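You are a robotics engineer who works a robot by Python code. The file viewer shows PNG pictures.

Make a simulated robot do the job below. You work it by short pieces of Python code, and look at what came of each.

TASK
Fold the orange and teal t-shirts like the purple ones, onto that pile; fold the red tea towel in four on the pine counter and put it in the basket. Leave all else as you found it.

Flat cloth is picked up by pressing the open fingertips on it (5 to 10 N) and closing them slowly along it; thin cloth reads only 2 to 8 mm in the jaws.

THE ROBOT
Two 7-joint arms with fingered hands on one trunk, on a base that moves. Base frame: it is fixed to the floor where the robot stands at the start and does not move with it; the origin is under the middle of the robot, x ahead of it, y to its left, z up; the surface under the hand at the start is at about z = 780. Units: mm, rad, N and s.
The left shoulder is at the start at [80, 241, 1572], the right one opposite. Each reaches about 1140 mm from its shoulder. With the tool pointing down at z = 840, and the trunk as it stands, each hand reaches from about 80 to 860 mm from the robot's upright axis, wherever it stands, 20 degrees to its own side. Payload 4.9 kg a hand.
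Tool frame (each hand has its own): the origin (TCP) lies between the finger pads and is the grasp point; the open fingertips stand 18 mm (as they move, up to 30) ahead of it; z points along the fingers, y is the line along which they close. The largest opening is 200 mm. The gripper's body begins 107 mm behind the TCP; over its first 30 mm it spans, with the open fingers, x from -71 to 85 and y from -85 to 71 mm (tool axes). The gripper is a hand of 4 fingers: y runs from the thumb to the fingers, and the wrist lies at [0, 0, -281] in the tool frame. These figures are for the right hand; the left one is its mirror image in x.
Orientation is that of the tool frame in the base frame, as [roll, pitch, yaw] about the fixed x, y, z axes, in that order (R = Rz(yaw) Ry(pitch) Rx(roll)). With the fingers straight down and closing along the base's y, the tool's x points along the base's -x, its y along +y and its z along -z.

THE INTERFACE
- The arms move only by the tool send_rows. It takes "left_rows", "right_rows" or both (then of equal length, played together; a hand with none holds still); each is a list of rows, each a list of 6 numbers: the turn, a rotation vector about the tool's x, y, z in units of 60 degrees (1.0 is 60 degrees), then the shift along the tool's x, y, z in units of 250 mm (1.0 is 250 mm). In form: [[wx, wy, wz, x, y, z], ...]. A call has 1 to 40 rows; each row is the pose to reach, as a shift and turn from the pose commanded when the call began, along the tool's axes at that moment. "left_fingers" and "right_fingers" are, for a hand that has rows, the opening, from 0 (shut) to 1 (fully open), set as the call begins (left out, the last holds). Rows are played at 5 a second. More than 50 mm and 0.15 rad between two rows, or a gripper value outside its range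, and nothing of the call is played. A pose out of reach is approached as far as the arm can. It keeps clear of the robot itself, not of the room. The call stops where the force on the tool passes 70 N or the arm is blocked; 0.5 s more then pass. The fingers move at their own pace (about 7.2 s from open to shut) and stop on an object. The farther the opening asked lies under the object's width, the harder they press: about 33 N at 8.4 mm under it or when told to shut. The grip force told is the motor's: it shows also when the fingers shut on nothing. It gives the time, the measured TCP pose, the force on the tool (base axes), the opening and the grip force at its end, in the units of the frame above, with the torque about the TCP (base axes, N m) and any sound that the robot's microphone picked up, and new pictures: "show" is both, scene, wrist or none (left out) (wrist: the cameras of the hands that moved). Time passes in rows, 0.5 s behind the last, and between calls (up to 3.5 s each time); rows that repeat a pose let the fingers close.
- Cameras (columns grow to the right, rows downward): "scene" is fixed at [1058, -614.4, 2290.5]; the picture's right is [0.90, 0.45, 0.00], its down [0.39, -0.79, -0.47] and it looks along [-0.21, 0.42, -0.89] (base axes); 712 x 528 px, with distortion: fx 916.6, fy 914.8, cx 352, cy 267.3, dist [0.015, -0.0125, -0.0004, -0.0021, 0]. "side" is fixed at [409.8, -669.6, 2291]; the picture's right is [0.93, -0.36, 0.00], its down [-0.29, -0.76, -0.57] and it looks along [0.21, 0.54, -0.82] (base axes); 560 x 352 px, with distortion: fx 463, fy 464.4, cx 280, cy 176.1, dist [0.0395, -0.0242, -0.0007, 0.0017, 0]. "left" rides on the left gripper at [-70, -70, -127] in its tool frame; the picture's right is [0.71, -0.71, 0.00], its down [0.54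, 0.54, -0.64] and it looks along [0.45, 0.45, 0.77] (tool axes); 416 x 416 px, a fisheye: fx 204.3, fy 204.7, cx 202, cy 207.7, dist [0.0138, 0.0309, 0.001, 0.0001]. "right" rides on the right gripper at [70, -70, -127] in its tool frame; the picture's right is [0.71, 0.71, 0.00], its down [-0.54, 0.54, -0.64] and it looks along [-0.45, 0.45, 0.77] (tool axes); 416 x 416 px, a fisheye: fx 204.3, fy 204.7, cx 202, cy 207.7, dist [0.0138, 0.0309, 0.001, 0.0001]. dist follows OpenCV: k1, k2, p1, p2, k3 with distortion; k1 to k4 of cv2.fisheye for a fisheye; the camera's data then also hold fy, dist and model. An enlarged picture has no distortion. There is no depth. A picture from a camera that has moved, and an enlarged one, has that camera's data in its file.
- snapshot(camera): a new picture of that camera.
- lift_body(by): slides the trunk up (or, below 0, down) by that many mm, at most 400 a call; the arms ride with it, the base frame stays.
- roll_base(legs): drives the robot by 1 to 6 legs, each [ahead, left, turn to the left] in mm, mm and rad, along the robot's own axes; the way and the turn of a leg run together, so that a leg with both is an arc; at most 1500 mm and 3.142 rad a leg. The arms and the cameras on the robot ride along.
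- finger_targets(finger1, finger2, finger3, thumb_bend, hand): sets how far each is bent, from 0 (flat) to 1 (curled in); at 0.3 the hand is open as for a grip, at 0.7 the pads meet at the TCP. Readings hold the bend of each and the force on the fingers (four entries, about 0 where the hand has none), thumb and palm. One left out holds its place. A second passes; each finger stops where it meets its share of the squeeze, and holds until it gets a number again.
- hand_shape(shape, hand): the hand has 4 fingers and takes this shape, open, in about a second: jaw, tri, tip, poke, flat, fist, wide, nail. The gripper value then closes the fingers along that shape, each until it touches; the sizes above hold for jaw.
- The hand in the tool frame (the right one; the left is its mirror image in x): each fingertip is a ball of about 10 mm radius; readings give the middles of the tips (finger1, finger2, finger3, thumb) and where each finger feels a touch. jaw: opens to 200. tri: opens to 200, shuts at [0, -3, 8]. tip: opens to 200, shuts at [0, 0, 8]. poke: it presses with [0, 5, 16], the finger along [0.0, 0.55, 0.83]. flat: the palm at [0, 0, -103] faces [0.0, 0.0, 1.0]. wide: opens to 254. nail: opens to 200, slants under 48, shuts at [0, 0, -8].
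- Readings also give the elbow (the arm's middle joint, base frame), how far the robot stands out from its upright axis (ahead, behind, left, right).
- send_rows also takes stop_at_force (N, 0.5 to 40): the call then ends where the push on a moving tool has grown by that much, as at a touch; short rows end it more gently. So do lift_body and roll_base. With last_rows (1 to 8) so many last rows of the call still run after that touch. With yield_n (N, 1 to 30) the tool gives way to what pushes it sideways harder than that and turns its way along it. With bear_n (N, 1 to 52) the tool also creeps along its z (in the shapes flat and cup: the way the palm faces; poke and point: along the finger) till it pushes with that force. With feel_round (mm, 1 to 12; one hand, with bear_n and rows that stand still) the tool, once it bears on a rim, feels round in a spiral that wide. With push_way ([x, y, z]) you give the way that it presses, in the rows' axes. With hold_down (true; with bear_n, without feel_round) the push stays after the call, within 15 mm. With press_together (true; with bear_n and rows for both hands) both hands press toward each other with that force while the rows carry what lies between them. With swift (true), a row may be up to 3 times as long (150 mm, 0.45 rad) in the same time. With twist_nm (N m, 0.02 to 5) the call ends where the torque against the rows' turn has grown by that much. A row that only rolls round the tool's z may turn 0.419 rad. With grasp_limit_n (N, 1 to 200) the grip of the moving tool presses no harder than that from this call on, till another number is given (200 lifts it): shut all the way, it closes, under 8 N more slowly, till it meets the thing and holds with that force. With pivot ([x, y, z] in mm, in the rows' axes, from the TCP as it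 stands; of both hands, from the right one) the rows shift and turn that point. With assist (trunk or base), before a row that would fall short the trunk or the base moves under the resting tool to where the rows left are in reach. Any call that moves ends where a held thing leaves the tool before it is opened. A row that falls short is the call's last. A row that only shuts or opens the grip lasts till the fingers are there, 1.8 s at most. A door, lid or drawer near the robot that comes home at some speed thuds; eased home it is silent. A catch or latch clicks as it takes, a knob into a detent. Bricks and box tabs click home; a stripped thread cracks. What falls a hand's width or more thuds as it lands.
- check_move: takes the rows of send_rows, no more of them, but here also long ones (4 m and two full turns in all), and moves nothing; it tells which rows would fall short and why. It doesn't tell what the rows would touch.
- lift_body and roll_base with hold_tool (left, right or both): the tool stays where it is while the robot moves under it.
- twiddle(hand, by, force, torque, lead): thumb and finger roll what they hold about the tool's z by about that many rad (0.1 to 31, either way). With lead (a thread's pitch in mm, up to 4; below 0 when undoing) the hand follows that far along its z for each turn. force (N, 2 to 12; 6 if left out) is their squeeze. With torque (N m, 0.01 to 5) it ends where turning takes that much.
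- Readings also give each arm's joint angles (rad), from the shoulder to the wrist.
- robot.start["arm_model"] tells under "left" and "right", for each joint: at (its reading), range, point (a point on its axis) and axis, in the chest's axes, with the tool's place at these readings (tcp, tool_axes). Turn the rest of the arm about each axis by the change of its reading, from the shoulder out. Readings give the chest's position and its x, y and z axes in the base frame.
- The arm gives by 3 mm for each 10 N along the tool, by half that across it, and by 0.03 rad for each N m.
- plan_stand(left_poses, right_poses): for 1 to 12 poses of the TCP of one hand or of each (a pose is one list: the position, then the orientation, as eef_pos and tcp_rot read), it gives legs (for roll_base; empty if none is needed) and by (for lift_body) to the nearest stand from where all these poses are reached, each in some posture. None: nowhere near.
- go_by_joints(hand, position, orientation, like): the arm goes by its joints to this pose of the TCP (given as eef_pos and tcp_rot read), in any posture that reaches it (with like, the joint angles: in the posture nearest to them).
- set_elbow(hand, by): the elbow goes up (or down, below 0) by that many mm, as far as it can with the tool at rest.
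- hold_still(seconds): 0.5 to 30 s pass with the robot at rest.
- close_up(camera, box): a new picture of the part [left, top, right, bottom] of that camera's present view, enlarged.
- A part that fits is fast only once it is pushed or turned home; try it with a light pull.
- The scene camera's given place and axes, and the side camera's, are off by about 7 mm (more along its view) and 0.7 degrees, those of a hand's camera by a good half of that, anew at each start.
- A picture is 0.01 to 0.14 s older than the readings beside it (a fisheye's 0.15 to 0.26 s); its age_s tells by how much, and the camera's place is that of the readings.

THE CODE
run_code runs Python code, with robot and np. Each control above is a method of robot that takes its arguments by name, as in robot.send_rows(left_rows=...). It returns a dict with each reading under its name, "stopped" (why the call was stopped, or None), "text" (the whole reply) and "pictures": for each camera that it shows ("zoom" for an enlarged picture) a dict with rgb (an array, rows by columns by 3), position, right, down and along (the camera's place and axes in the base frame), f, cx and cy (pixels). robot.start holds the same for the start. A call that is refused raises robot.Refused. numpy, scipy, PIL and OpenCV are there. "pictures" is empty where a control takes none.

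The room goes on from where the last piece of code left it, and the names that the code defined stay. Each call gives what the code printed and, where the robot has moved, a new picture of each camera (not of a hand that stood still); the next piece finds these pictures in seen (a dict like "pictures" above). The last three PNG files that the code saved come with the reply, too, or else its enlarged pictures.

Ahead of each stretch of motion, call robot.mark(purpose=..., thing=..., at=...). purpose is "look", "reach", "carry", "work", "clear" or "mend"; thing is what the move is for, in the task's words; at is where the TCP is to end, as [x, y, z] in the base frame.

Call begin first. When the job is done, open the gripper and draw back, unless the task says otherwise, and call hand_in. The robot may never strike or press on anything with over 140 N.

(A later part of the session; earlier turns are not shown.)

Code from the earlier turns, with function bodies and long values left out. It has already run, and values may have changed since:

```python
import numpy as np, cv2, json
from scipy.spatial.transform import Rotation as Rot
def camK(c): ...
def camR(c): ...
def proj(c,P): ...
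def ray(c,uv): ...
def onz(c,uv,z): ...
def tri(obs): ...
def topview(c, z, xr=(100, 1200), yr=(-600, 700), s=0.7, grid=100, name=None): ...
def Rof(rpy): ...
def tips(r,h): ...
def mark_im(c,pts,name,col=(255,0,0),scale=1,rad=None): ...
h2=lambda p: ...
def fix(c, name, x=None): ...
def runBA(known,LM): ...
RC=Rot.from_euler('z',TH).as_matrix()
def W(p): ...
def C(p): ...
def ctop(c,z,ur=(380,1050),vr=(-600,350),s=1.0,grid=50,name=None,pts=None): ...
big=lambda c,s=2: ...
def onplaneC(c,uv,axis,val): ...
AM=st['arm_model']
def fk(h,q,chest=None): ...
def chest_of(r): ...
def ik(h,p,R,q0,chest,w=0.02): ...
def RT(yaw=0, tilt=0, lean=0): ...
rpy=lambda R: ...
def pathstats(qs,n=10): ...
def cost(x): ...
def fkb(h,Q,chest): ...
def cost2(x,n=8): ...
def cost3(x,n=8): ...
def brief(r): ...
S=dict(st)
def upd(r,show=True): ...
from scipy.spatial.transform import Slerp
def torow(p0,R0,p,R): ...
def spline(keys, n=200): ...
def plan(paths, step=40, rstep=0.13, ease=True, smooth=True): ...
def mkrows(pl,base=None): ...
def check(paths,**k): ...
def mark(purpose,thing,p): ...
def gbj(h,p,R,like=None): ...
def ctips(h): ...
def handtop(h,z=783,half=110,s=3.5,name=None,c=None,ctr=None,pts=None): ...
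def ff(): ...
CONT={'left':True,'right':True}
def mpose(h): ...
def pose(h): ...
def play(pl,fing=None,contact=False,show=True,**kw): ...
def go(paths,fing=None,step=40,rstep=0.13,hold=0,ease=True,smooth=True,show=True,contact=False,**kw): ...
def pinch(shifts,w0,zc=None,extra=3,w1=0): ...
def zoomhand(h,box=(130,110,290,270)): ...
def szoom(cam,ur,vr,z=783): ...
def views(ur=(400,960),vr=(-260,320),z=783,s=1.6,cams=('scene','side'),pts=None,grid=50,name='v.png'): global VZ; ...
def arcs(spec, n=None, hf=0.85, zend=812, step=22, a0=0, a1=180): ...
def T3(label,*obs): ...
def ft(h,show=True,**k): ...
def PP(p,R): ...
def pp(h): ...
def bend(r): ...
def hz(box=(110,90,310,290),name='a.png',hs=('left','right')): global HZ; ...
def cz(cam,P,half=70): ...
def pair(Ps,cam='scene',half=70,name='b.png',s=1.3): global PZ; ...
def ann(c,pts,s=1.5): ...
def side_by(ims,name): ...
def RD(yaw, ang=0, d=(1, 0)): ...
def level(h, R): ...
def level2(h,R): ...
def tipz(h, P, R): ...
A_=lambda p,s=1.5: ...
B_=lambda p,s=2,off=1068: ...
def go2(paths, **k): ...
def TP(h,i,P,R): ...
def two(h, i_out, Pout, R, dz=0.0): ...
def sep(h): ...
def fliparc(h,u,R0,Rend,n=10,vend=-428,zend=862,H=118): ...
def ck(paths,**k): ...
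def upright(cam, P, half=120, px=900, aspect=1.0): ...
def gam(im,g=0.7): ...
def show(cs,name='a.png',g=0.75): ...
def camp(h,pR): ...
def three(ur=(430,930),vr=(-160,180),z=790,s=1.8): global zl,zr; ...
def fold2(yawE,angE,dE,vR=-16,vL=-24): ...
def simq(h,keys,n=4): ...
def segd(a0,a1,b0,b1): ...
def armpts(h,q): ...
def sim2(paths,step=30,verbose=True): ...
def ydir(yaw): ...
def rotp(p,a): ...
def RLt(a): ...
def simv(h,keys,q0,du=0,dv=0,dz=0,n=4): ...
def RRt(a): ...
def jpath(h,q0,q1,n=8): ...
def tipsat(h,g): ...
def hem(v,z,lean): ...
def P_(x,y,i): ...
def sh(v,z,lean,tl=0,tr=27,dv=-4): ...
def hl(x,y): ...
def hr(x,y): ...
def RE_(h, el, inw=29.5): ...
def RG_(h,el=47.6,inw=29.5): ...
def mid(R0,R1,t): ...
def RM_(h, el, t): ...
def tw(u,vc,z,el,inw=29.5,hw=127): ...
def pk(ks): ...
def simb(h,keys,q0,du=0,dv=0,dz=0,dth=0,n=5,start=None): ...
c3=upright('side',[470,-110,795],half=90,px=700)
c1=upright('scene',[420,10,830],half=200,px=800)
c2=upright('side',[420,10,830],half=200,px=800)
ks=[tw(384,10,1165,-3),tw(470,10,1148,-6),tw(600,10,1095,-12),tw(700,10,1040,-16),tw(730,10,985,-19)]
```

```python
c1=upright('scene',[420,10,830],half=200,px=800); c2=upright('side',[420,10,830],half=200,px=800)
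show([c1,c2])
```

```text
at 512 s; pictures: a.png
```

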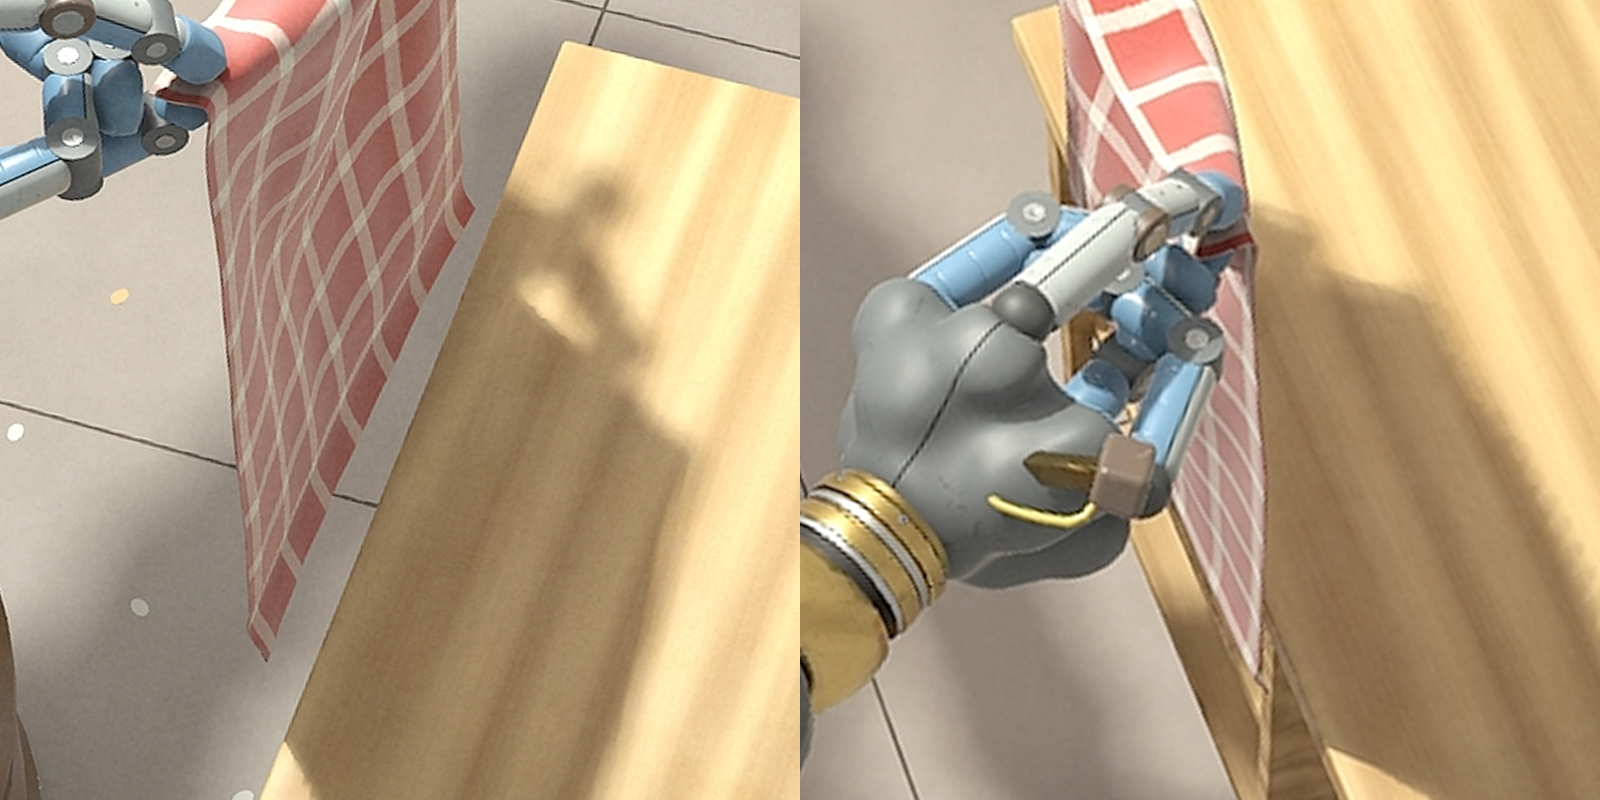

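```python
ks=[tw(378,10,1172,-3),tw(400,10,1152,-4),tw(480,10,1140,-7),tw(600,10,1095,-12),tw(700,10,1040,-16),tw(728,10,990,-19)]
print(ck(pk(ks),step=28))
mark('carry','red tea towel: lay it flat on the pine counter',[728,10,990])
r=go(pk(ks),step=28)
print(sep('left'),sep('right'),pp('left'),pp('right'))
views(ur=(380,900),vr=(-260,260),z=783,s=1.8)
```

```text
17 rows: every row is in reach
17 rows
t=516.1 stopped=None
 left C=[724.6 140.1 990.2] F=[ 0.3 -0.8  1.9] w=58.3 gf=0.1 q=[ 0.93  1.   -1.96  1.38 -1.3  -0.2  -0.58] elb=[ 182.  483. 1264.]
 right C=[ 723.2 -121.9  990.6] F=[0.9 1.4 2.8] w=57.0 gf=0.2 q=[ 0.83  0.9  -1.85  1.38 -0.84 -0.21 -1.14] elb=[ 187. -499. 1231.]
18.9 17.2 [731.2344096  136.21513147 987.93397534] [ 729.80561418 -117.89254942  988.33322988]
at 516 s; pictures: scene, right, left, side, v.png
```

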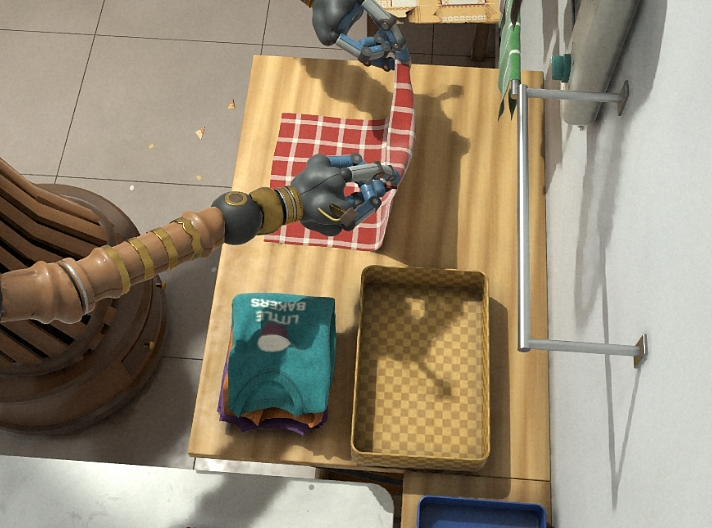

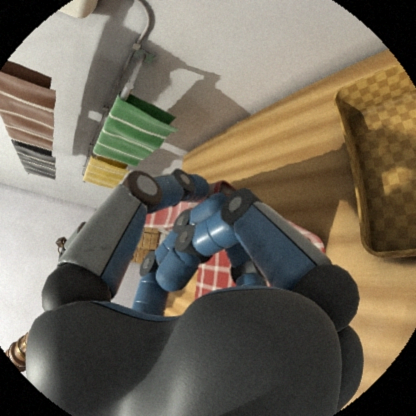

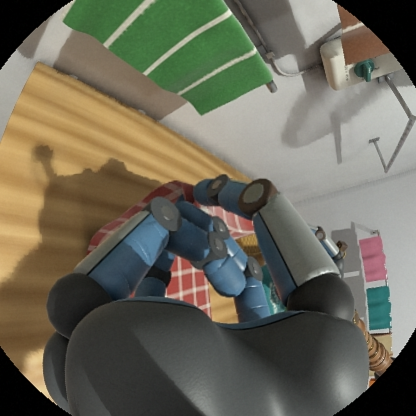

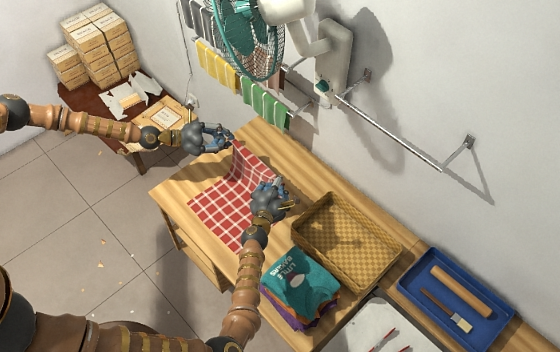

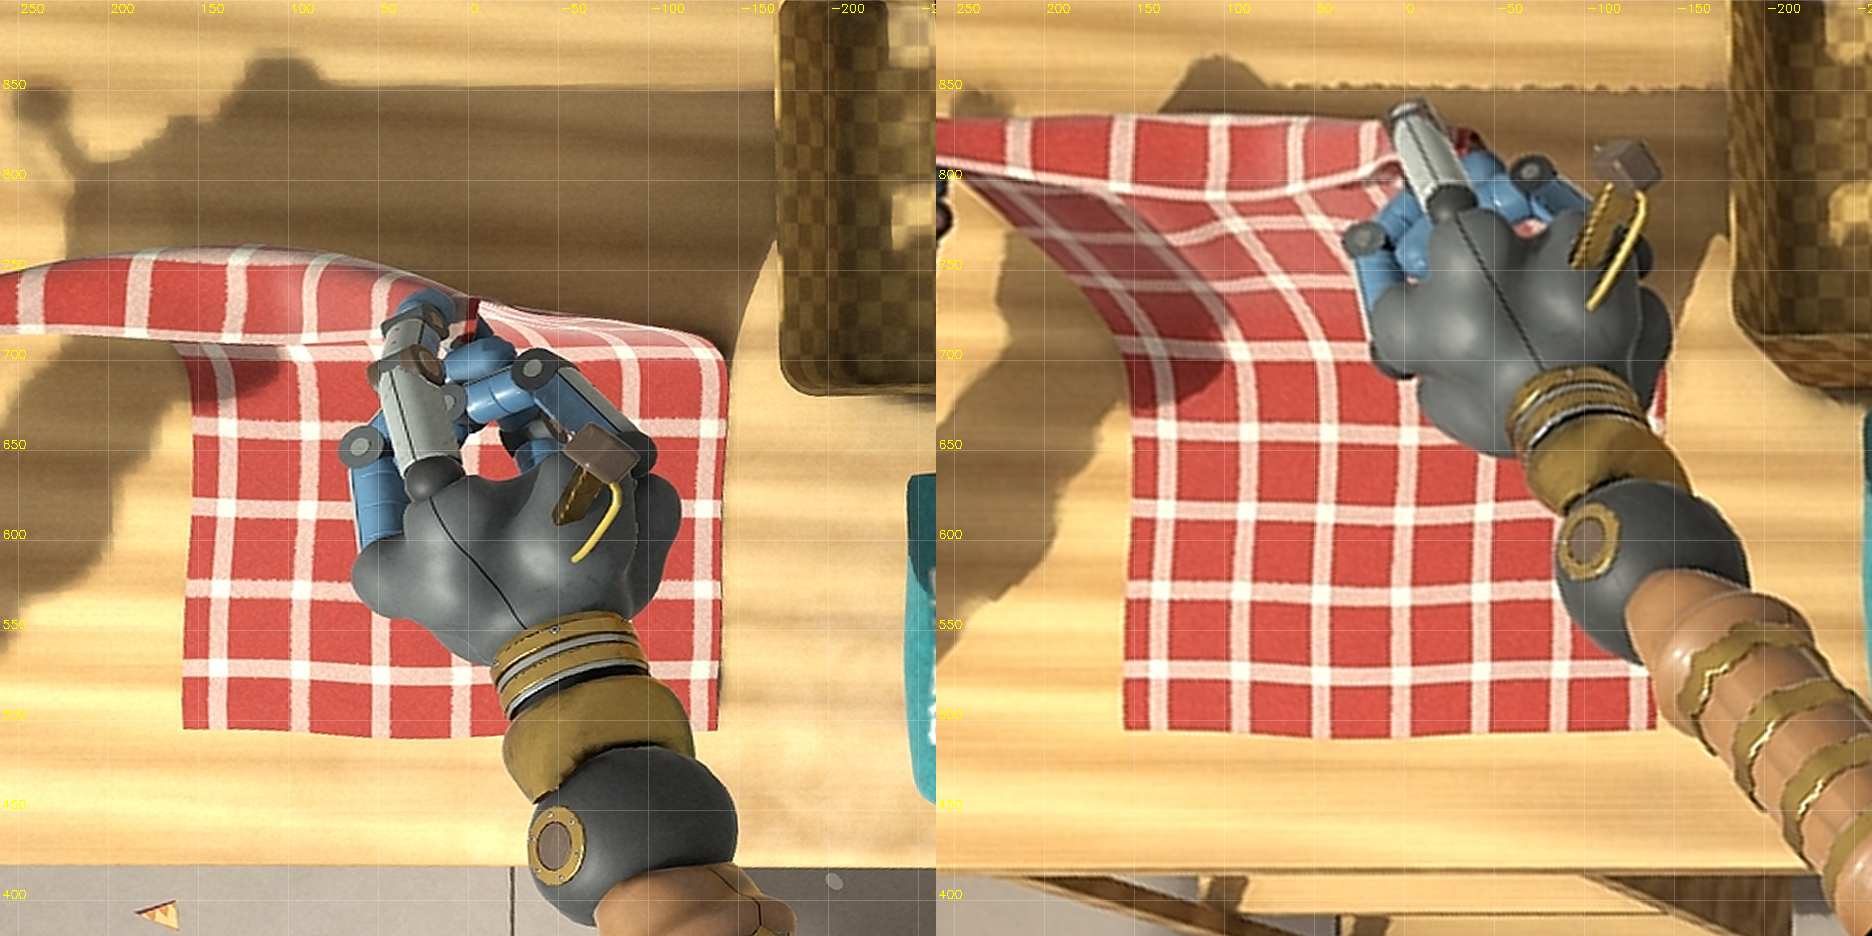

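```python
ks=[tw(665,9,962,-23),tw(585,9,900,-33),tw(535,9,846,-43),tw(517,9,812,-47)]
sim2(pk(ks),step=25); print(ck(pk(ks),step=25))
print(S['left_fingertips'],S['right_fingertips'])
for h in('left','right'): print(h,camp(h,ks[-1][h]))
```

```text
0 [[539, 477], [478, 367]] {'left': ([1.4, -1.3, -0.2, -0.6], np.float64(0.0), [179, 486, 1266]), 'right': ([1.4, -0.8, -0.2, -1.1], np.float64(0.0), [186, -506, 1234])}
2 [[538, 477], [477, 367]] {'left': ([1.5, -1.1, -0.3, -0.7], np.float64(0.0), [172, 505, 1282]), 'right': ([1.5, -0.7, -0.3, -1.2], np.float64(0.0), [175, -524, 1240])}
4 [[538, 477], [477, 367]] {'left': ([1.6, -1.0, -0.3, -0.7], np.float64(0.0), [170, 518, 1297]), 'right': ([1.6, -0.7, -0.4, -1.2], np.float64(0.0), [171, -539, 1251])}
6 [[538, 477], [477, 367]] {'left': ([1.6, -0.9, -0.4, -0.7], np.float64(0.0), [168, 523, 1301]), 'right': ([1.6, -0.6, -0.4, -1.2], np.float64(0.0), [167, -546, 1254])}
8 [[538, 477], [477, 367]] {'left': ([1.6, -0.8, -0.3, -0.7], np.float64(0.0), [177, 521, 1310]), 'right': ([1.6, -0.5, -0.4, -1.1], np.float64(0.0), [177, -548, 1264])}
10 [[538, 477], [477, 367]] {'left': ([1.6, -0.7, -0.3, -0.7], np.float64(0.0), [182, 514, 1305]), 'right': ([1.6, -0.4, -0.4, -1.1], np.float64(0.0), [183, -541, 1263])}
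11 [[538, 477], [477, 367]] {'left': ([1.6, -0.7, -0.3, -0.7], np.float64(0.0), [182, 510, 1299]), 'right': ([1.6, -0.4, -0.4, -1.1], np.float64(0.0), [184, -536, 1260])}
12 rows: every row is in reach
[[27.6, -0.1, -62.6], [-0.1, 13.1, 7.9], [-15.7, 0.3, -32.7], [0.8, -5.6, 5.4]] [[-26.8, 0.2, -61.8], [-1.0, 12.5, 8.3], [16.2, 0.3, -31.2], [0.4, -4.4, 5.2]]
left [511.56954711 263.40207933 920.46299076]
right [ 511.56954711 -245.40207933  920.46299076]
at 516 s; pictures: scene, side
```

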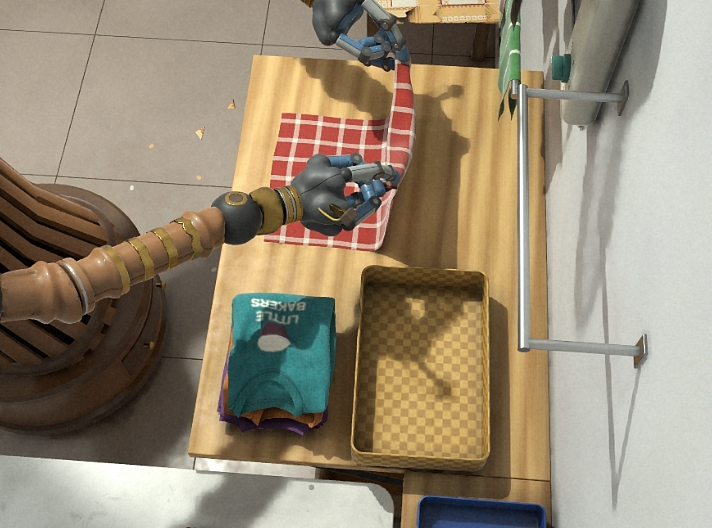

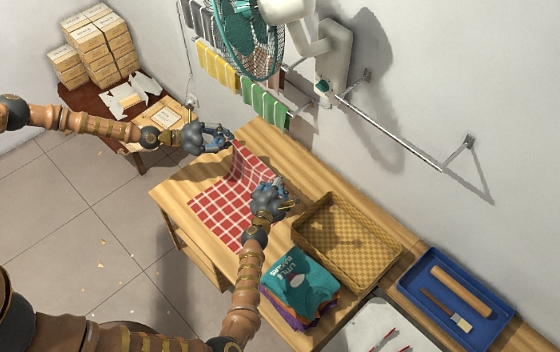

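```python
mark('work','red tea towel: first fold',[517,9,812])
r=go(pk(ks),step=25)
print(sep('left'),sep('right'),pp('left'),pp('right'))
views(ur=(400,800),vr=(-240,240),z=785,s=2.0)
c1=upright('scene',[510,-118,800],half=70,px=600); c2=upright('scene',[510,136,800],half=70,px=600); c3=upright('side',[510,136,800],half=70,px=600)
show([c1,c2,c3])
```

```text
12 rows
t=519.3 stopped=None
 left C=[511.4 141.6 818.2] F=[-0.5 -0.5  0.5] w=58.3 gf=0.1 q=[ 0.95  1.14 -2.44  1.58 -0.7  -0.3  -0.75] elb=[ 181.  515. 1302.]
 right C=[ 512.4 -121.6  817.3] F=[1.2 0.7 2.8] w=57.0 gf=0.1 q=[ 0.89  1.02 -2.33  1.58 -0.4  -0.36 -1.11] elb=[ 180. -538. 1261.]
18.9 17.2 [516.09521324 137.72363514 813.07229745] [ 517.14501917 -117.62234271  812.21480494]
at 520 s; pictures: scene, right, left, side, v.png, a.png
```

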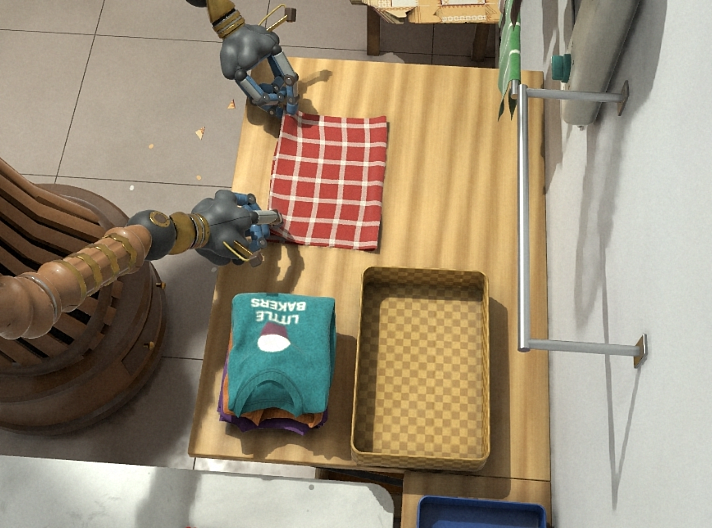

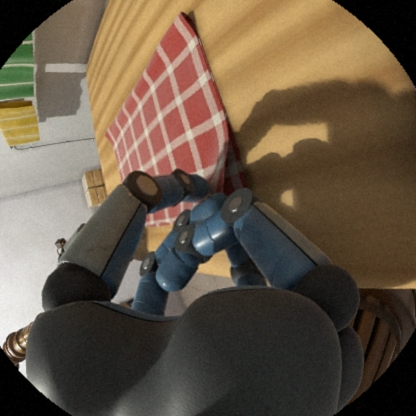

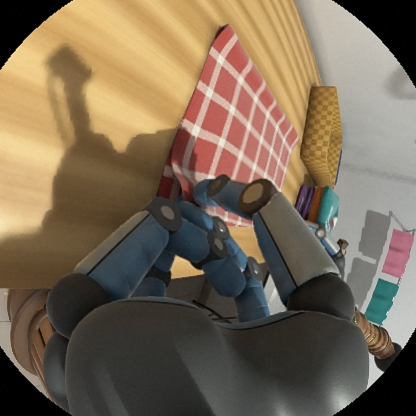

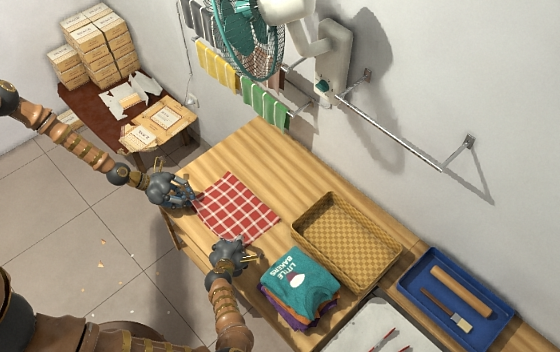

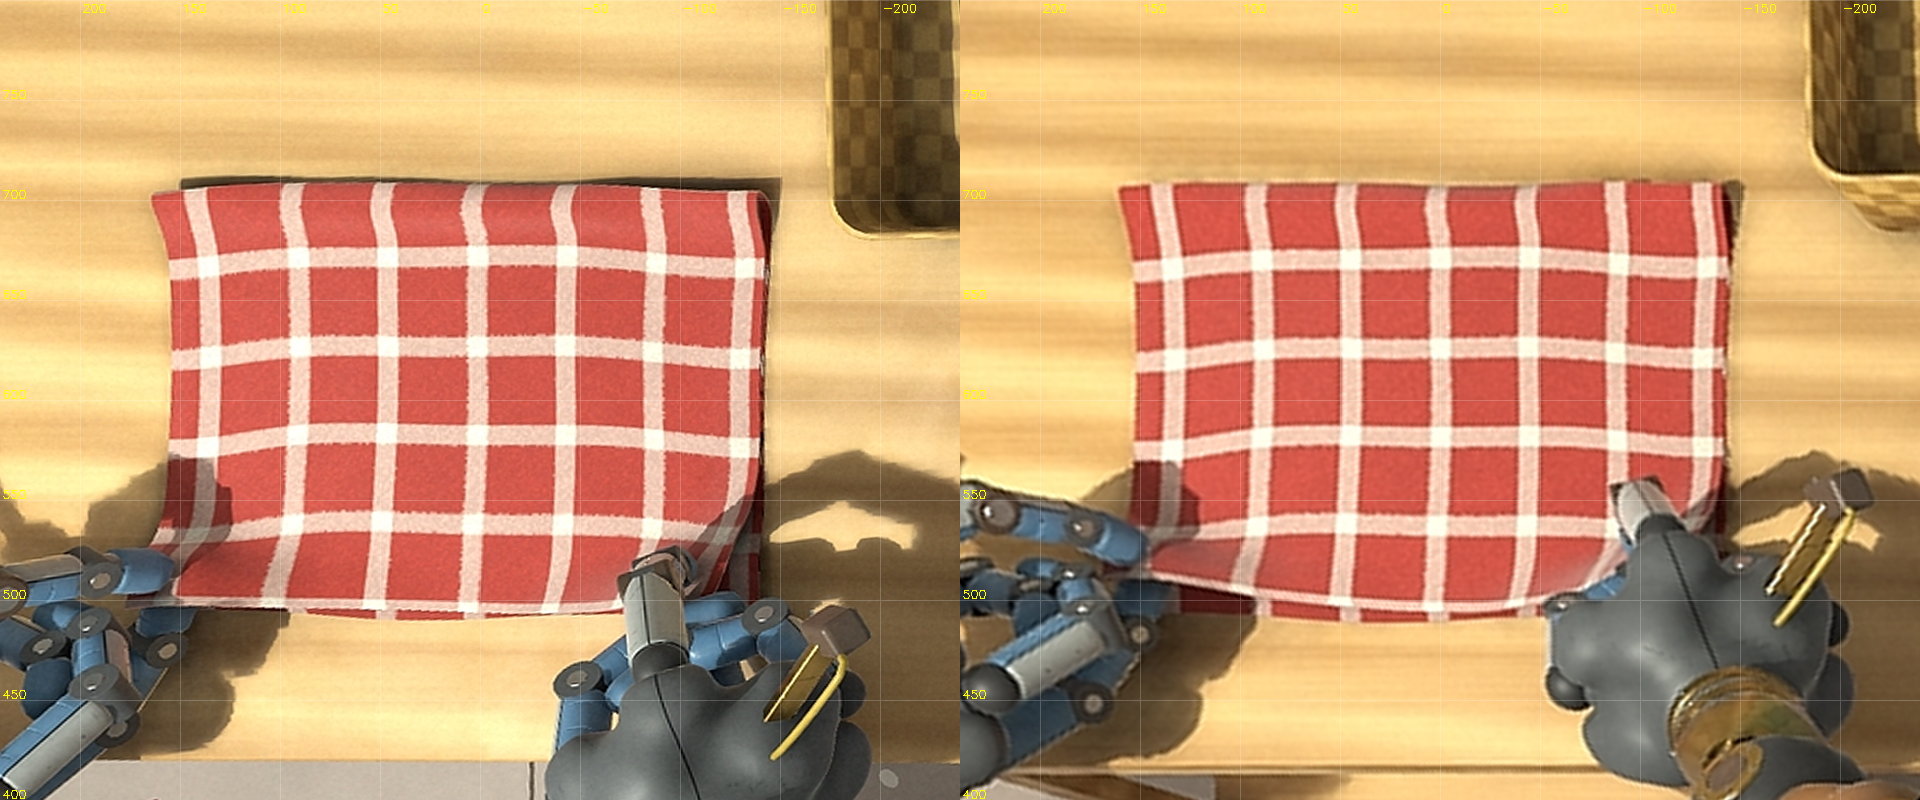

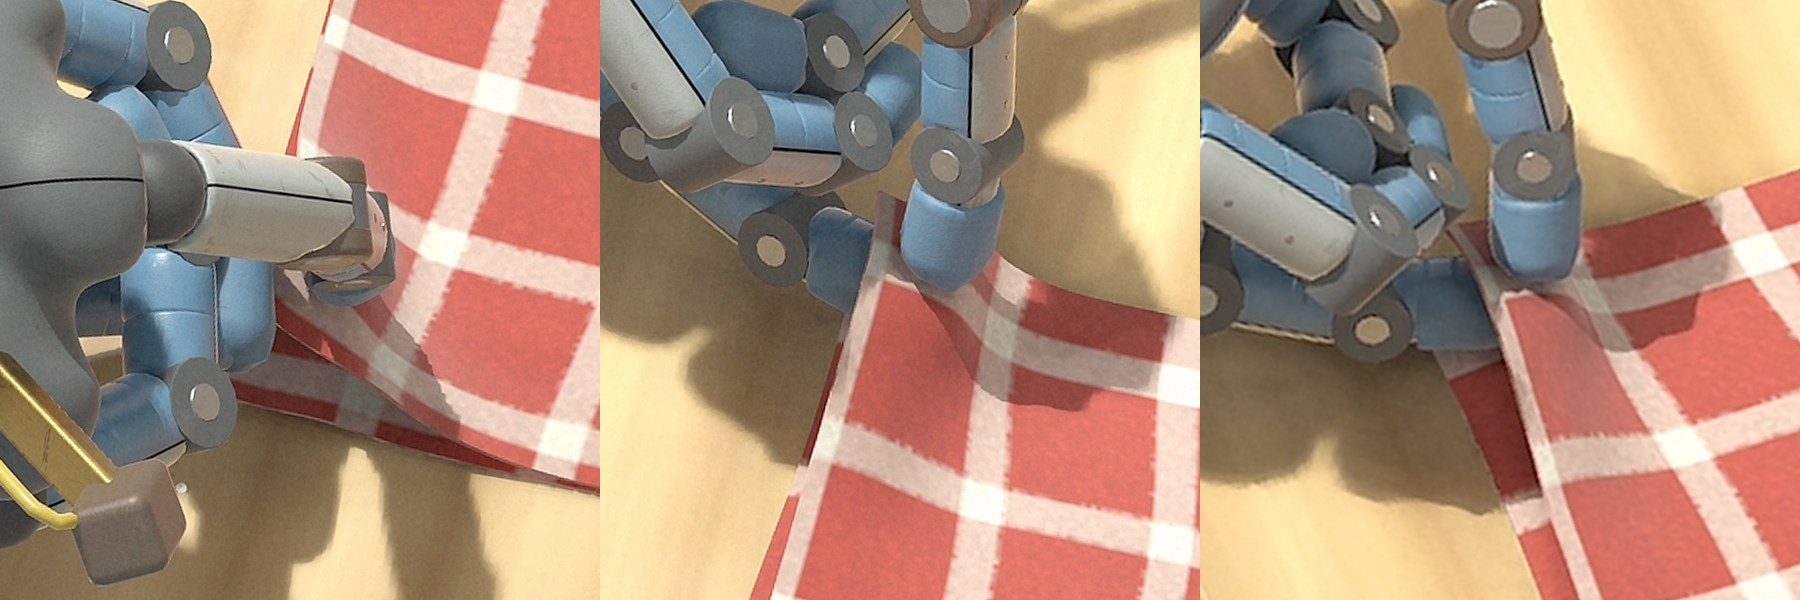

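```python
def chest_at(u,v,th,dz=0):
    cp,ca=chest_of(S); xy=S['robot x, y, heading']; b=np.array([xy[0],xy[1],0]); dth=th-(np.degrees(xy[2])-22.44)
    Rz_=Rot.from_euler('z',dth,degrees=True).as_matrix()
    return W([u,v,0])+Rz_@(cp-b)+np.array([0,0,dz]), ca@Rz_.T
def trace(h,keys,q0,ch,n=4):
    q=np.array(q0,float); P,R=fk(h,q,ch); prev=(C(P[-1]),RC.T@R); out=[]
    for p,R in keys:
        sl=Slerp([0,1],Rot.from_matrix([prev[1],R])); seg=[]
        for i in range(1,n+1):
            q,e=ik(h,W(prev[0]+(p-prev[0])*i/n),RC@sl(i/n).as_matrix(),q,ch)
            seg.append((q.copy(),e,C(np.array(fk(h,q,ch)[0]))))
        prev=(p,R); out.append(seg)
    return out
def armgap(A,B):
    sg=lambda A:[(A[1],A[3]),(A[3],A[5]),(A[5],A[5]+(A[-1]-A[5])*0.55)]
    return min(segd(*a,*b) for a in sg(A) for b in sg(B))
def fankeep(A):
    pts=np.r_[np.linspace(A[1],A[3],8),np.linspace(A[3],A[5],8)]
    lo=np.array([550,-290,1400]);hi=np.array([800,160,2000])
    return np.linalg.norm(np.maximum(0,np.maximum(lo-pts,pts-hi)),axis=1).min()
def foldkeys(u,yaw,tilt,dirn):
    if dirn>0: vs=[(9,870,0),(9,790,0),(30,880,-8),(90,915,-18),(160,895,-28),(215,808,-36)]
    else: vs=[(9,870,0),(9,790,0),(60,880,0),(110,925,8),(40,900,24),(-25,808,36)]
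    return [PP([u,v,z],RT(yaw,tilt,l)) for v,z,l in vs]
def evalfold(base,dirn,near,yn,yf,tn=25,tf=0,q0=None,verbose=False):
    ch=chest_at(*base); far='left' if near=='right' else 'right'
    T={near:trace(near,foldkeys(530,yn,tn,dirn),q0[near],ch),far:trace(far,foldkeys(672,yf,tf,dirn),q0[far],ch)}
    F={h:[s for seg in T[h] for s in seg] for h in T}
    err=max(s[1] for h in F for s in F[h]); 
    mar={h:min(np.min(np.r_[s[0]-np.array(AM[h]['range'])[:,0],np.array(AM[h]['range'])[:,1]-s[0]]) for s in F[h][3:]) for h in F}
    q6={h:min(abs(s[0][5]) for s in F[h]) for h in F}
    gap=min(armgap(a[2],b[2]) for a,b in zip(F['left'][3:],F['right'][3:]))
    fan=min(fankeep(s[2]) for h in F for s in F[h])
    if verbose:
        for h in T:
            for seg in T[h]: print(h,np.round(seg[-1][0],2),round(seg[-1][1],3),np.round(seg[-1][2][3]))
    return 'err %.2f mar L%.2f R%.2f q6 L%.2f R%.2f gap %d fan %d'%(err,mar['left'],mar['right'],q6['left'],q6['right'],gap,fan)
q0={h:np.array(S[h+'_joint angles']) for h in('left','right')}
print(np.round(C(W([0,0,0])+np.array([*S['robot x, y, heading'][:2],0]))))
for h in q0: print(h,np.round(mpose(h)[1],2))
import time;t0=time.time()
for base in [(70,-210,-12,0),(70,-100,-12,0),(70,0,0,0)]:
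    for yn,yf in [(0,-180),(0,0),(180,-180),(180,0)]:
        print(base,-1,'right',yn,yf,evalfold(base,-1,'right',yn,yf,q0=q0),round(time.time()-t0))
```

```text
[-155.  -28.    0.]
left [[-0.34 -0.73  0.59]
 [-0.87  0.01 -0.49]
 [ 0.36 -0.68 -0.64]]
right [[ 0.33 -0.73  0.59]
 [-0.87  0.    0.49]
 [-0.36 -0.68 -0.64]]
(70, -210, -12, 0) -1 right 0 -180 err 0.00 mar L0.23 R0.43 q6 L0.61 R0.73 gap 188 fan 6 1
(70, -210, -12, 0) -1 right 0 0 err 0.00 mar L0.05 R0.43 q6 L0.19 R0.73 gap 188 fan 0 1
(70, -210, -12, 0) -1 right 180 -180 err 0.00 mar L0.23 R0.18 q6 L0.61 R0.61 gap 188 fan 6 2
(70, -210, -12, 0) -1 right 180 0 err 0.00 mar L0.05 R0.18 q6 L0.19 R0.61 gap 188 fan 0 3
(70, -100, -12, 0) -1 right 0 -180 err 0.00 mar L0.39 R0.37 q6 L0.64 R0.63 gap 188 fan 47 3
(70, -100, -12, 0) -1 right 0 0 err 0.00 mar L0.18 R0.37 q6 L0.23 R0.63 gap 188 fan 0 4
(70, -100, -12, 0) -1 right 180 -180 err 0.00 mar L0.39 R0.01 q6 L0.64 R0.59 gap 188 fan 10 4
(70, -100, -12, 0) -1 right 180 0 err 0.00 mar L0.18 R0.01 q6 L0.23 R0.59 gap 188 fan 0 5
(70, 0, 0, 0) -1 right 0 -180 err 0.00 mar L0.40 R0.11 q6 L0.68 R0.54 gap 188 fan 99 6
(70, 0, 0, 0) -1 right 0 0 err 0.67 mar L0.01 R0.11 q6 L0.23 R0.54 gap 143 fan 0 6
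(70, 0, 0, 0) -1 right 180 -180 err 0.00 mar L0.40 R0.01 q6 L0.68 R0.47 gap 188 fan 0 7
(70, 0, 0, 0) -1 right 180 0 err 0.67 mar L0.01 R0.01 q6 L0.23 R0.47 gap 143 fan 0 8
at 520 s; pictures: none, as the robot has not moved
```

```python
for base in [(70,0,0,0),(70,100,0,0),(70,200,12,0),(40,50,10,0),(40,-30,15,0),(0,0,0,-35)]:
    for near,yn,yf in [('right',0,180),('left',180,0)]:
        for tf in (0,):
            print(base,+1,near,yn,yf,evalfold(base,1,near,yn,yf,tf=tf,q0=q0))
for base in [(70,-100,0,0),(40,-100,-5,0),(40,-60,0,0),(20,-120,-8,-35),(70,-150,0,0)]:
    print(base,-1,evalfold(base,-1,'right',0,180,q0=q0))
```

```text
(70, 0, 0, 0) 1 right 0 180 err 0.00 mar L0.62 R0.12 q6 L0.68 R0.72 gap 149 fan 172
(70, 0, 0, 0) 1 left 180 0 err 0.59 mar L0.01 R0.16 q6 L0.15 R0.76 gap 164 fan 120
(70, 100, 0, 0) 1 right 0 180 err 0.00 mar L0.67 R0.10 q6 L0.71 R0.69 gap 161 fan 185
(70, 100, 0, 0) 1 left 180 0 err 0.13 mar L0.04 R0.16 q6 L0.31 R0.73 gap 181 fan 119
(70, 200, 12, 0) 1 right 0 180 err 0.20 mar L0.60 R0.01 q6 L0.78 R0.66 gap 160 fan 173
(70, 200, 12, 0) 1 left 180 0 err 0.00 mar L0.22 R0.20 q6 L0.47 R0.69 gap 188 fan 98
(40, 50, 10, 0) 1 right 0 180 err 0.00 mar L0.74 R0.11 q6 L0.70 R0.70 gap 140 fan 166
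(40, 50, 10, 0) 1 left 180 0 err 0.23 mar L0.14 R0.16 q6 L0.22 R0.72 gap 176 fan 113
(40, -30, 15, 0) 1 right 0 180 err 0.00 mar L0.74 R0.01 q6 L0.68 R0.72 gap 132 fan 154
(40, -30, 15, 0) 1 left 180 0 err 0.47 mar L0.14 R0.16 q6 L0.18 R0.74 gap 169 fan 110
(0, 0, 0, -35) 1 right 0 180 err 0.00 mar L0.66 R0.01 q6 L0.66 R0.71 gap 137 fan 160
(0, 0, 0, -35) 1 left 180 0 err 0.77 mar L0.07 R0.16 q6 L0.10 R0.75 gap 155 fan 135
(70, -100, 0, 0) -1 err 0.00 mar L0.46 R0.18 q6 L0.65 R0.66 gap 188 fan 67
(40, -100, -5, 0) -1 err 0.00 mar L0.44 R0.35 q6 L0.63 R0.62 gap 188 fan 60
(40, -60, 0, 0) -1 err 0.00 mar L0.48 R0.23 q6 L0.65 R0.63 gap 188 fan 77
(20, -120, -8, -35) -1 err 0.00 mar L0.38 R0.36 q6 L0.62 R0.75 gap 188 fan 50
(70, -150, 0, 0) -1 err 0.00 mar L0.39 R0.34 q6 L0.63 R0.77 gap 188 fan 52
at 520 s; pictures: none, as the robot has not moved
```

```python
def foldkeys(u,yaw,tilt,dirn=-1,vc=7):
    vs=[(vc,870,0),(vc,790,0),(45,870,8),(88,925,24),(25,905,32),(-30,808,38)]
    return [PP([u,v,z],RT(yaw,tilt,l)) for v,z,l in vs]
bx=C(np.array([*S['robot x, y, heading'][:2],0])); print(bx,np.degrees(S['robot x, y, heading'][2])-22.44)
tgt=np.array([68,-110]); D=np.r_[tgt-bx[:2],0]
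pre={'right':PP(np.array([526,7,885])-D,RT(0,25,0)),'left':PP(np.array([672,7,885])-D,RT(180,3,0))}
k1=tw(487,9,815,-47,hw=134); k2=tw(462,9,845,-52,hw=140)
k3={'right':PP([390,-40,885],mid(k2['right'][1],pre['right'][1],.55)),'left':PP([462,150,885],mid(k2['left'][1],pre['left'][1],.55))}
ks=[k1,k2,k3,pre]
print(pre['right'][0],pre['left'][0]); sim2(pk(ks)); print(ck(pk(ks)))
ch=chest_of(S); q1={h:trace(h,[k[h] for k in ks],q0[h],ch)[-1][-1][0] for h in q0}
for tf in (0,3,8): print(tf,evalfold((68,-110,0,0),-1,'right',0,180,tf=tf,q0=q1,verbose=(tf==3)))
```

```text
[-155.01991234  -27.7336759     0.        ] 0.07724134864135124
[299.59914157  89.2663241  892.2504623 ] [448.56140001  89.2663241  892.98903628]
0 [[548, 487], [486, 377]] {'left': ([1.6, -0.7, -0.3, -0.8], np.float64(0.0), [168, 521, 1299]), 'right': ([1.6, -0.4, -0.4, -1.1], np.float64(0.0), [171, -547, 1259])}
2 [[564, 502], [502, 393]] {'left': ([1.8, -0.6, -0.4, -0.7], np.float64(0.0), [185, 538, 1351]), 'right': ([1.8, -0.3, -0.4, -1.1], np.float64(0.0), [189, -569, 1306])}
4 [[513, 463], [474, 369]] {'left': ([1.8, -0.3, -0.5, -0.7], np.float64(0.0), [219, 525, 1384]), 'right': ([1.9, -0.2, -0.6, -1.0], np.float64(0.0), [175, -574, 1297])}
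6 [[439, 405], [425, 328]] {'left': ([1.9, -0.1, -0.6, -0.6], np.float64(0.0), [245, 509, 1407]), 'right': ([2.0, -0.1, -0.8, -1.0], np.float64(0.0), [160, -562, 1266])}
8 [[359, 338], [356, 279]] {'left': ([1.9, 0.2, -0.7, -0.5], np.float64(0.0), [265, 492, 1422]), 'right': ([2.0, -0.0, -1.0, -0.9], np.float64(0.0), [142, -530, 1219])}
10 [[295, 280], [295, 237]] {'left': ([1.9, 0.5, -0.8, -0.4], np.float64(0.0), [279, 476, 1428]), 'right': ([2.0, -0.0, -1.2, -0.8], np.float64(0.0), [117, -484, 1170])}
12 [[250, 236], [250, 200]] {'left': ([1.9, 0.7, -0.9, -0.4], np.float64(0.0), [292, 458, 1426]), 'right': ([2.0, -0.1, -1.4, -0.7], np.float64(0.0), [88, -428, 1128])}
14 [[232, 218], [232, 177]] {'left': ([1.8, 0.9, -0.9, -0.3], np.float64(0.0), [301, 439, 1416]), 'right': ([1.9, -0.1, -1.5, -0.6], np.float64(0.0), [52, -364, 1096])}
16 [[241, 229], [243, 181]] {'left': ([1.8, 1.1, -1.0, -0.2], np.float64(0.0), [308, 422, 1403]), 'right': ([1.9, -0.2, -1.6, -0.6], np.float64(0.0), [6, -298, 1076])}
17 [[247, 240], [254, 189]] {'left': ([1.7, 1.2, -1.0, -0.2], np.float64(0.0), [309, 416, 1397]), 'right': ([1.9, -0.3, -1.6, -0.6], np.float64(0.0), [-28, -261, 1071])}
17 rows: every row is in reach
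0 err 0.00 mar L0.35 R0.20 q6 L0.96 R0.59 gap 187 fan 18
right [ 0.87  0.06 -1.88  1.84 -0.31 -1.58 -0.6 ] 0.0 [ 190. -341. 1070.]
right [ 0.86  0.09 -1.91  1.65 -0.29 -1.41 -0.5 ] 0.0 [ 197. -350. 1071.]
right [ 0.87  0.07 -1.88  1.83 -0.22 -1.46 -0.6 ] 0.0 [ 193. -344. 1070.]
right [ 0.92  0.18 -1.94  1.95  0.02 -1.31 -0.59] 0.0 [ 220. -382. 1075.]
right [ 1.12  0.48 -2.21  2.02  0.22 -1.03 -0.47] 0.0 [ 259. -507. 1109.]
right [ 1.2   0.62 -2.36  1.81  0.32 -0.59 -0.5 ] 0.0 [ 260. -564. 1136.]
left [ 0.59  1.31 -2.17  1.7   1.13 -1.03 -0.24] 0.0 [ 527.  333. 1380.]
left [ 0.54  1.19 -2.21  1.52  1.08 -0.94 -0.28] 0.0 [ 519.  306. 1330.]
left [ 0.55  1.34 -2.2   1.69  1.12 -1.12 -0.2 ] 0.0 [ 536.  323. 1392.]
left [ 0.46  1.44 -2.22  1.72  1.18 -1.37 -0.11] 0.0 [ 562.  290. 1435.]
left [ 0.23  1.36 -2.21  1.53  1.23 -1.49 -0.06] 0.0 [ 581.  193. 1401.]
left [-0.04  1.16 -2.21  1.1   1.24 -1.48 -0.14] 0.0 [ 550.   77. 1316.]
3 err 0.00 mar L0.34 R0.20 q6 L0.94 R0.59 gap 181 fan 20
8 err 0.00 mar L0.33 R0.20 q6 L0.93 R0.59 gap 171 fan 30
at 520 s; pictures: scene, side
```

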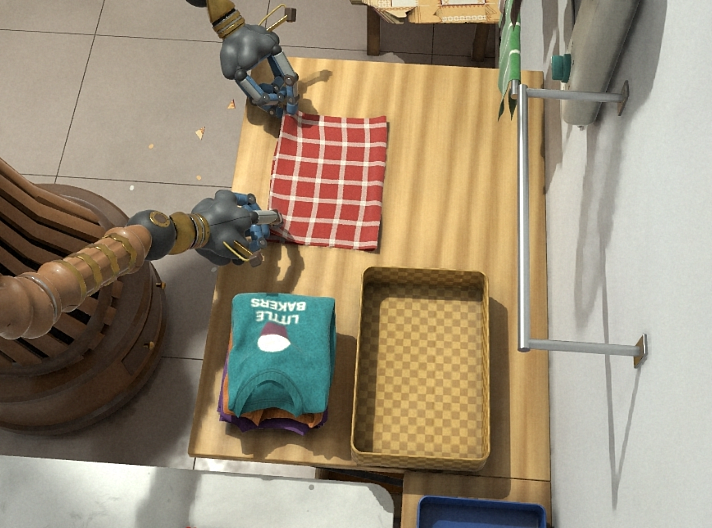

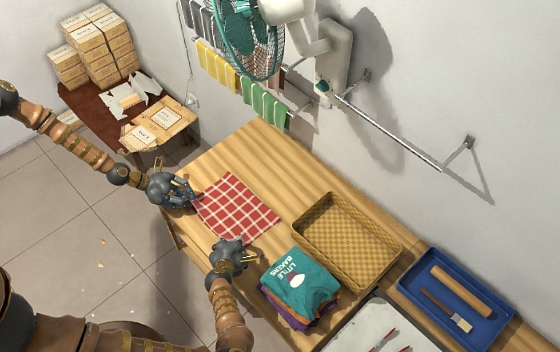

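```python
def plan_pre(tgt):
    D=np.r_[np.array(tgt)-bx[:2],0]
    pre={'right':PP(np.array([526,7,880])-D,RT(0,25,0)),'left':PP(np.array([672,7,880])-D,RT(180,3,0))}
    k1=tw(487,9,815,-47,hw=134); k2=tw(462,9,845,-52,hw=140)
    k3={h:PP((k2[h][0]+pre[h][0])/2+[0,25 if h=='left' else -25,12],mid(k2[h][1],pre[h][1],.5)) for h in pre}
    return [k1,k2,k3,pre]
for tgt in [(30,-50),(30,-80),(0,-60),(50,-40),(50,-70),(10,-30)]:
    ks=plan_pre(tgt); q1={h:trace(h,[k[h] for k in ks],q0[h],ch)[-1][-1][0] for h in q0}
    for dz in(0,-50): print(tgt,dz,evalfold((*tgt,0,dz),-1,'right',0,180,tf=3,q0=q1))
```

```text
(30, -50) 0 err 0.00 mar L0.43 R0.25 q6 L0.98 R0.54 gap 181 fan 38
(30, -50) -50 err 0.00 mar L0.44 R0.27 q6 L1.04 R0.67 gap 181 fan 55
(30, -80) 0 err 0.00 mar L0.39 R0.28 q6 L0.95 R0.56 gap 181 fan 27
(30, -80) -50 err 0.00 mar L0.40 R0.30 q6 L1.01 R0.69 gap 181 fan 41
(0, -60) 0 err 0.00 mar L0.40 R0.34 q6 L0.94 R0.54 gap 181 fan 33
(0, -60) -50 err 0.00 mar L0.40 R0.33 q6 L1.00 R0.68 gap 181 fan 43
(50, -40) 0 err 0.00 mar L0.44 R0.19 q6 L1.02 R0.52 gap 181 fan 48
(50, -40) -50 err 0.00 mar L0.40 R0.21 q6 L1.08 R0.65 gap 181 fan 69
(50, -70) 0 err 0.00 mar L0.42 R0.21 q6 L0.99 R0.56 gap 181 fan 36
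(50, -70) -50 err 0.00 mar L0.43 R0.23 q6 L1.05 R0.69 gap 181 fan 56
(10, -30) 0 err 0.00 mar L0.45 R0.29 q6 L0.98 R0.52 gap 181 fan 43
(10, -30) -50 err 0.00 mar L0.45 R0.32 q6 L1.04 R0.66 gap 181 fan 56
at 520 s; pictures: none, as the robot has not moved
```

```python
tgt=np.array([50,-50]); D=np.r_[tgt-bx[:2],0]
pre={'right':PP(np.array([526,7,900])-D,RT(0,25,0)),'left':PP(np.array([672,7,900])-D,RT(180,3,0))}
k1=tw(484,9,814,-47,hw=135); k2=tw(458,9,842,-52,hw=142)
k3={'right':PP([385,-62,885],mid(k2['right'][1],pre['right'][1],.55)),'left':PP([462,118,888],mid(k2['left'][1],pre['left'][1],.55))}
ks=[k1,k2,k3,pre]; print(ck(pk(ks)))
mark('clear','red tea towel',[484,9,814])
ft('left',finger2=bend(17),thumb_bend=bend(37)); ft('right',finger2=bend(17),thumb_bend=bend(37))
r=go2(pk([k1,k2]),step=22)
views(ur=(400,800),vr=(-240,240),z=785,s=2.0)
```

```text
17 rows: every row is in reach
t 520.8 left [[27.6, -0.1, -62.6], [-0.1, 16.4, 8.7], [-15.7, 0.3, -32.7], [0.2, -34.0, 6.4]] [1.0, 0.67, 0.89, 0.6] [0.0, 0.0, 0.0, 0.0, 0.0, 0.0] gf 0.0 w 67.0 F [-0.4 -0.5  0.2] z 818.3
t 522.1 right [[-26.8, 0.2, -61.8], [-0.1, 16.9, 7.9], [16.2, 0.3, -31.2], [-0.1, -32.8, 4.6]] [1.0, 0.67, 0.88, 0.6] [0.0, 0.0, 0.1, 0.0, 0.0, 0.0] gf 0.1 w 63.9 F [1.4 0.2 2.8] z 817.7
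4 rows
t=523.9 stopped=None
 left C=[454.4 155.1 846.1] F=[-0.9  0.5 -0.2] w=65.4 gf=0.1 q=[ 0.99  1.25 -2.52  1.76 -0.61 -0.36 -0.75] elb=[ 177.  545. 1347.]
 right C=[ 452.7 -136.5  847.7] F=[-0.4  0.7  1.4] w=64.2 gf=0.0 q=[ 0.92  1.16 -2.43  1.79 -0.28 -0.46 -1.1 ] elb=[ 186. -571. 1309.]
at 524 s; pictures: scene, right, left, side, v.png
```

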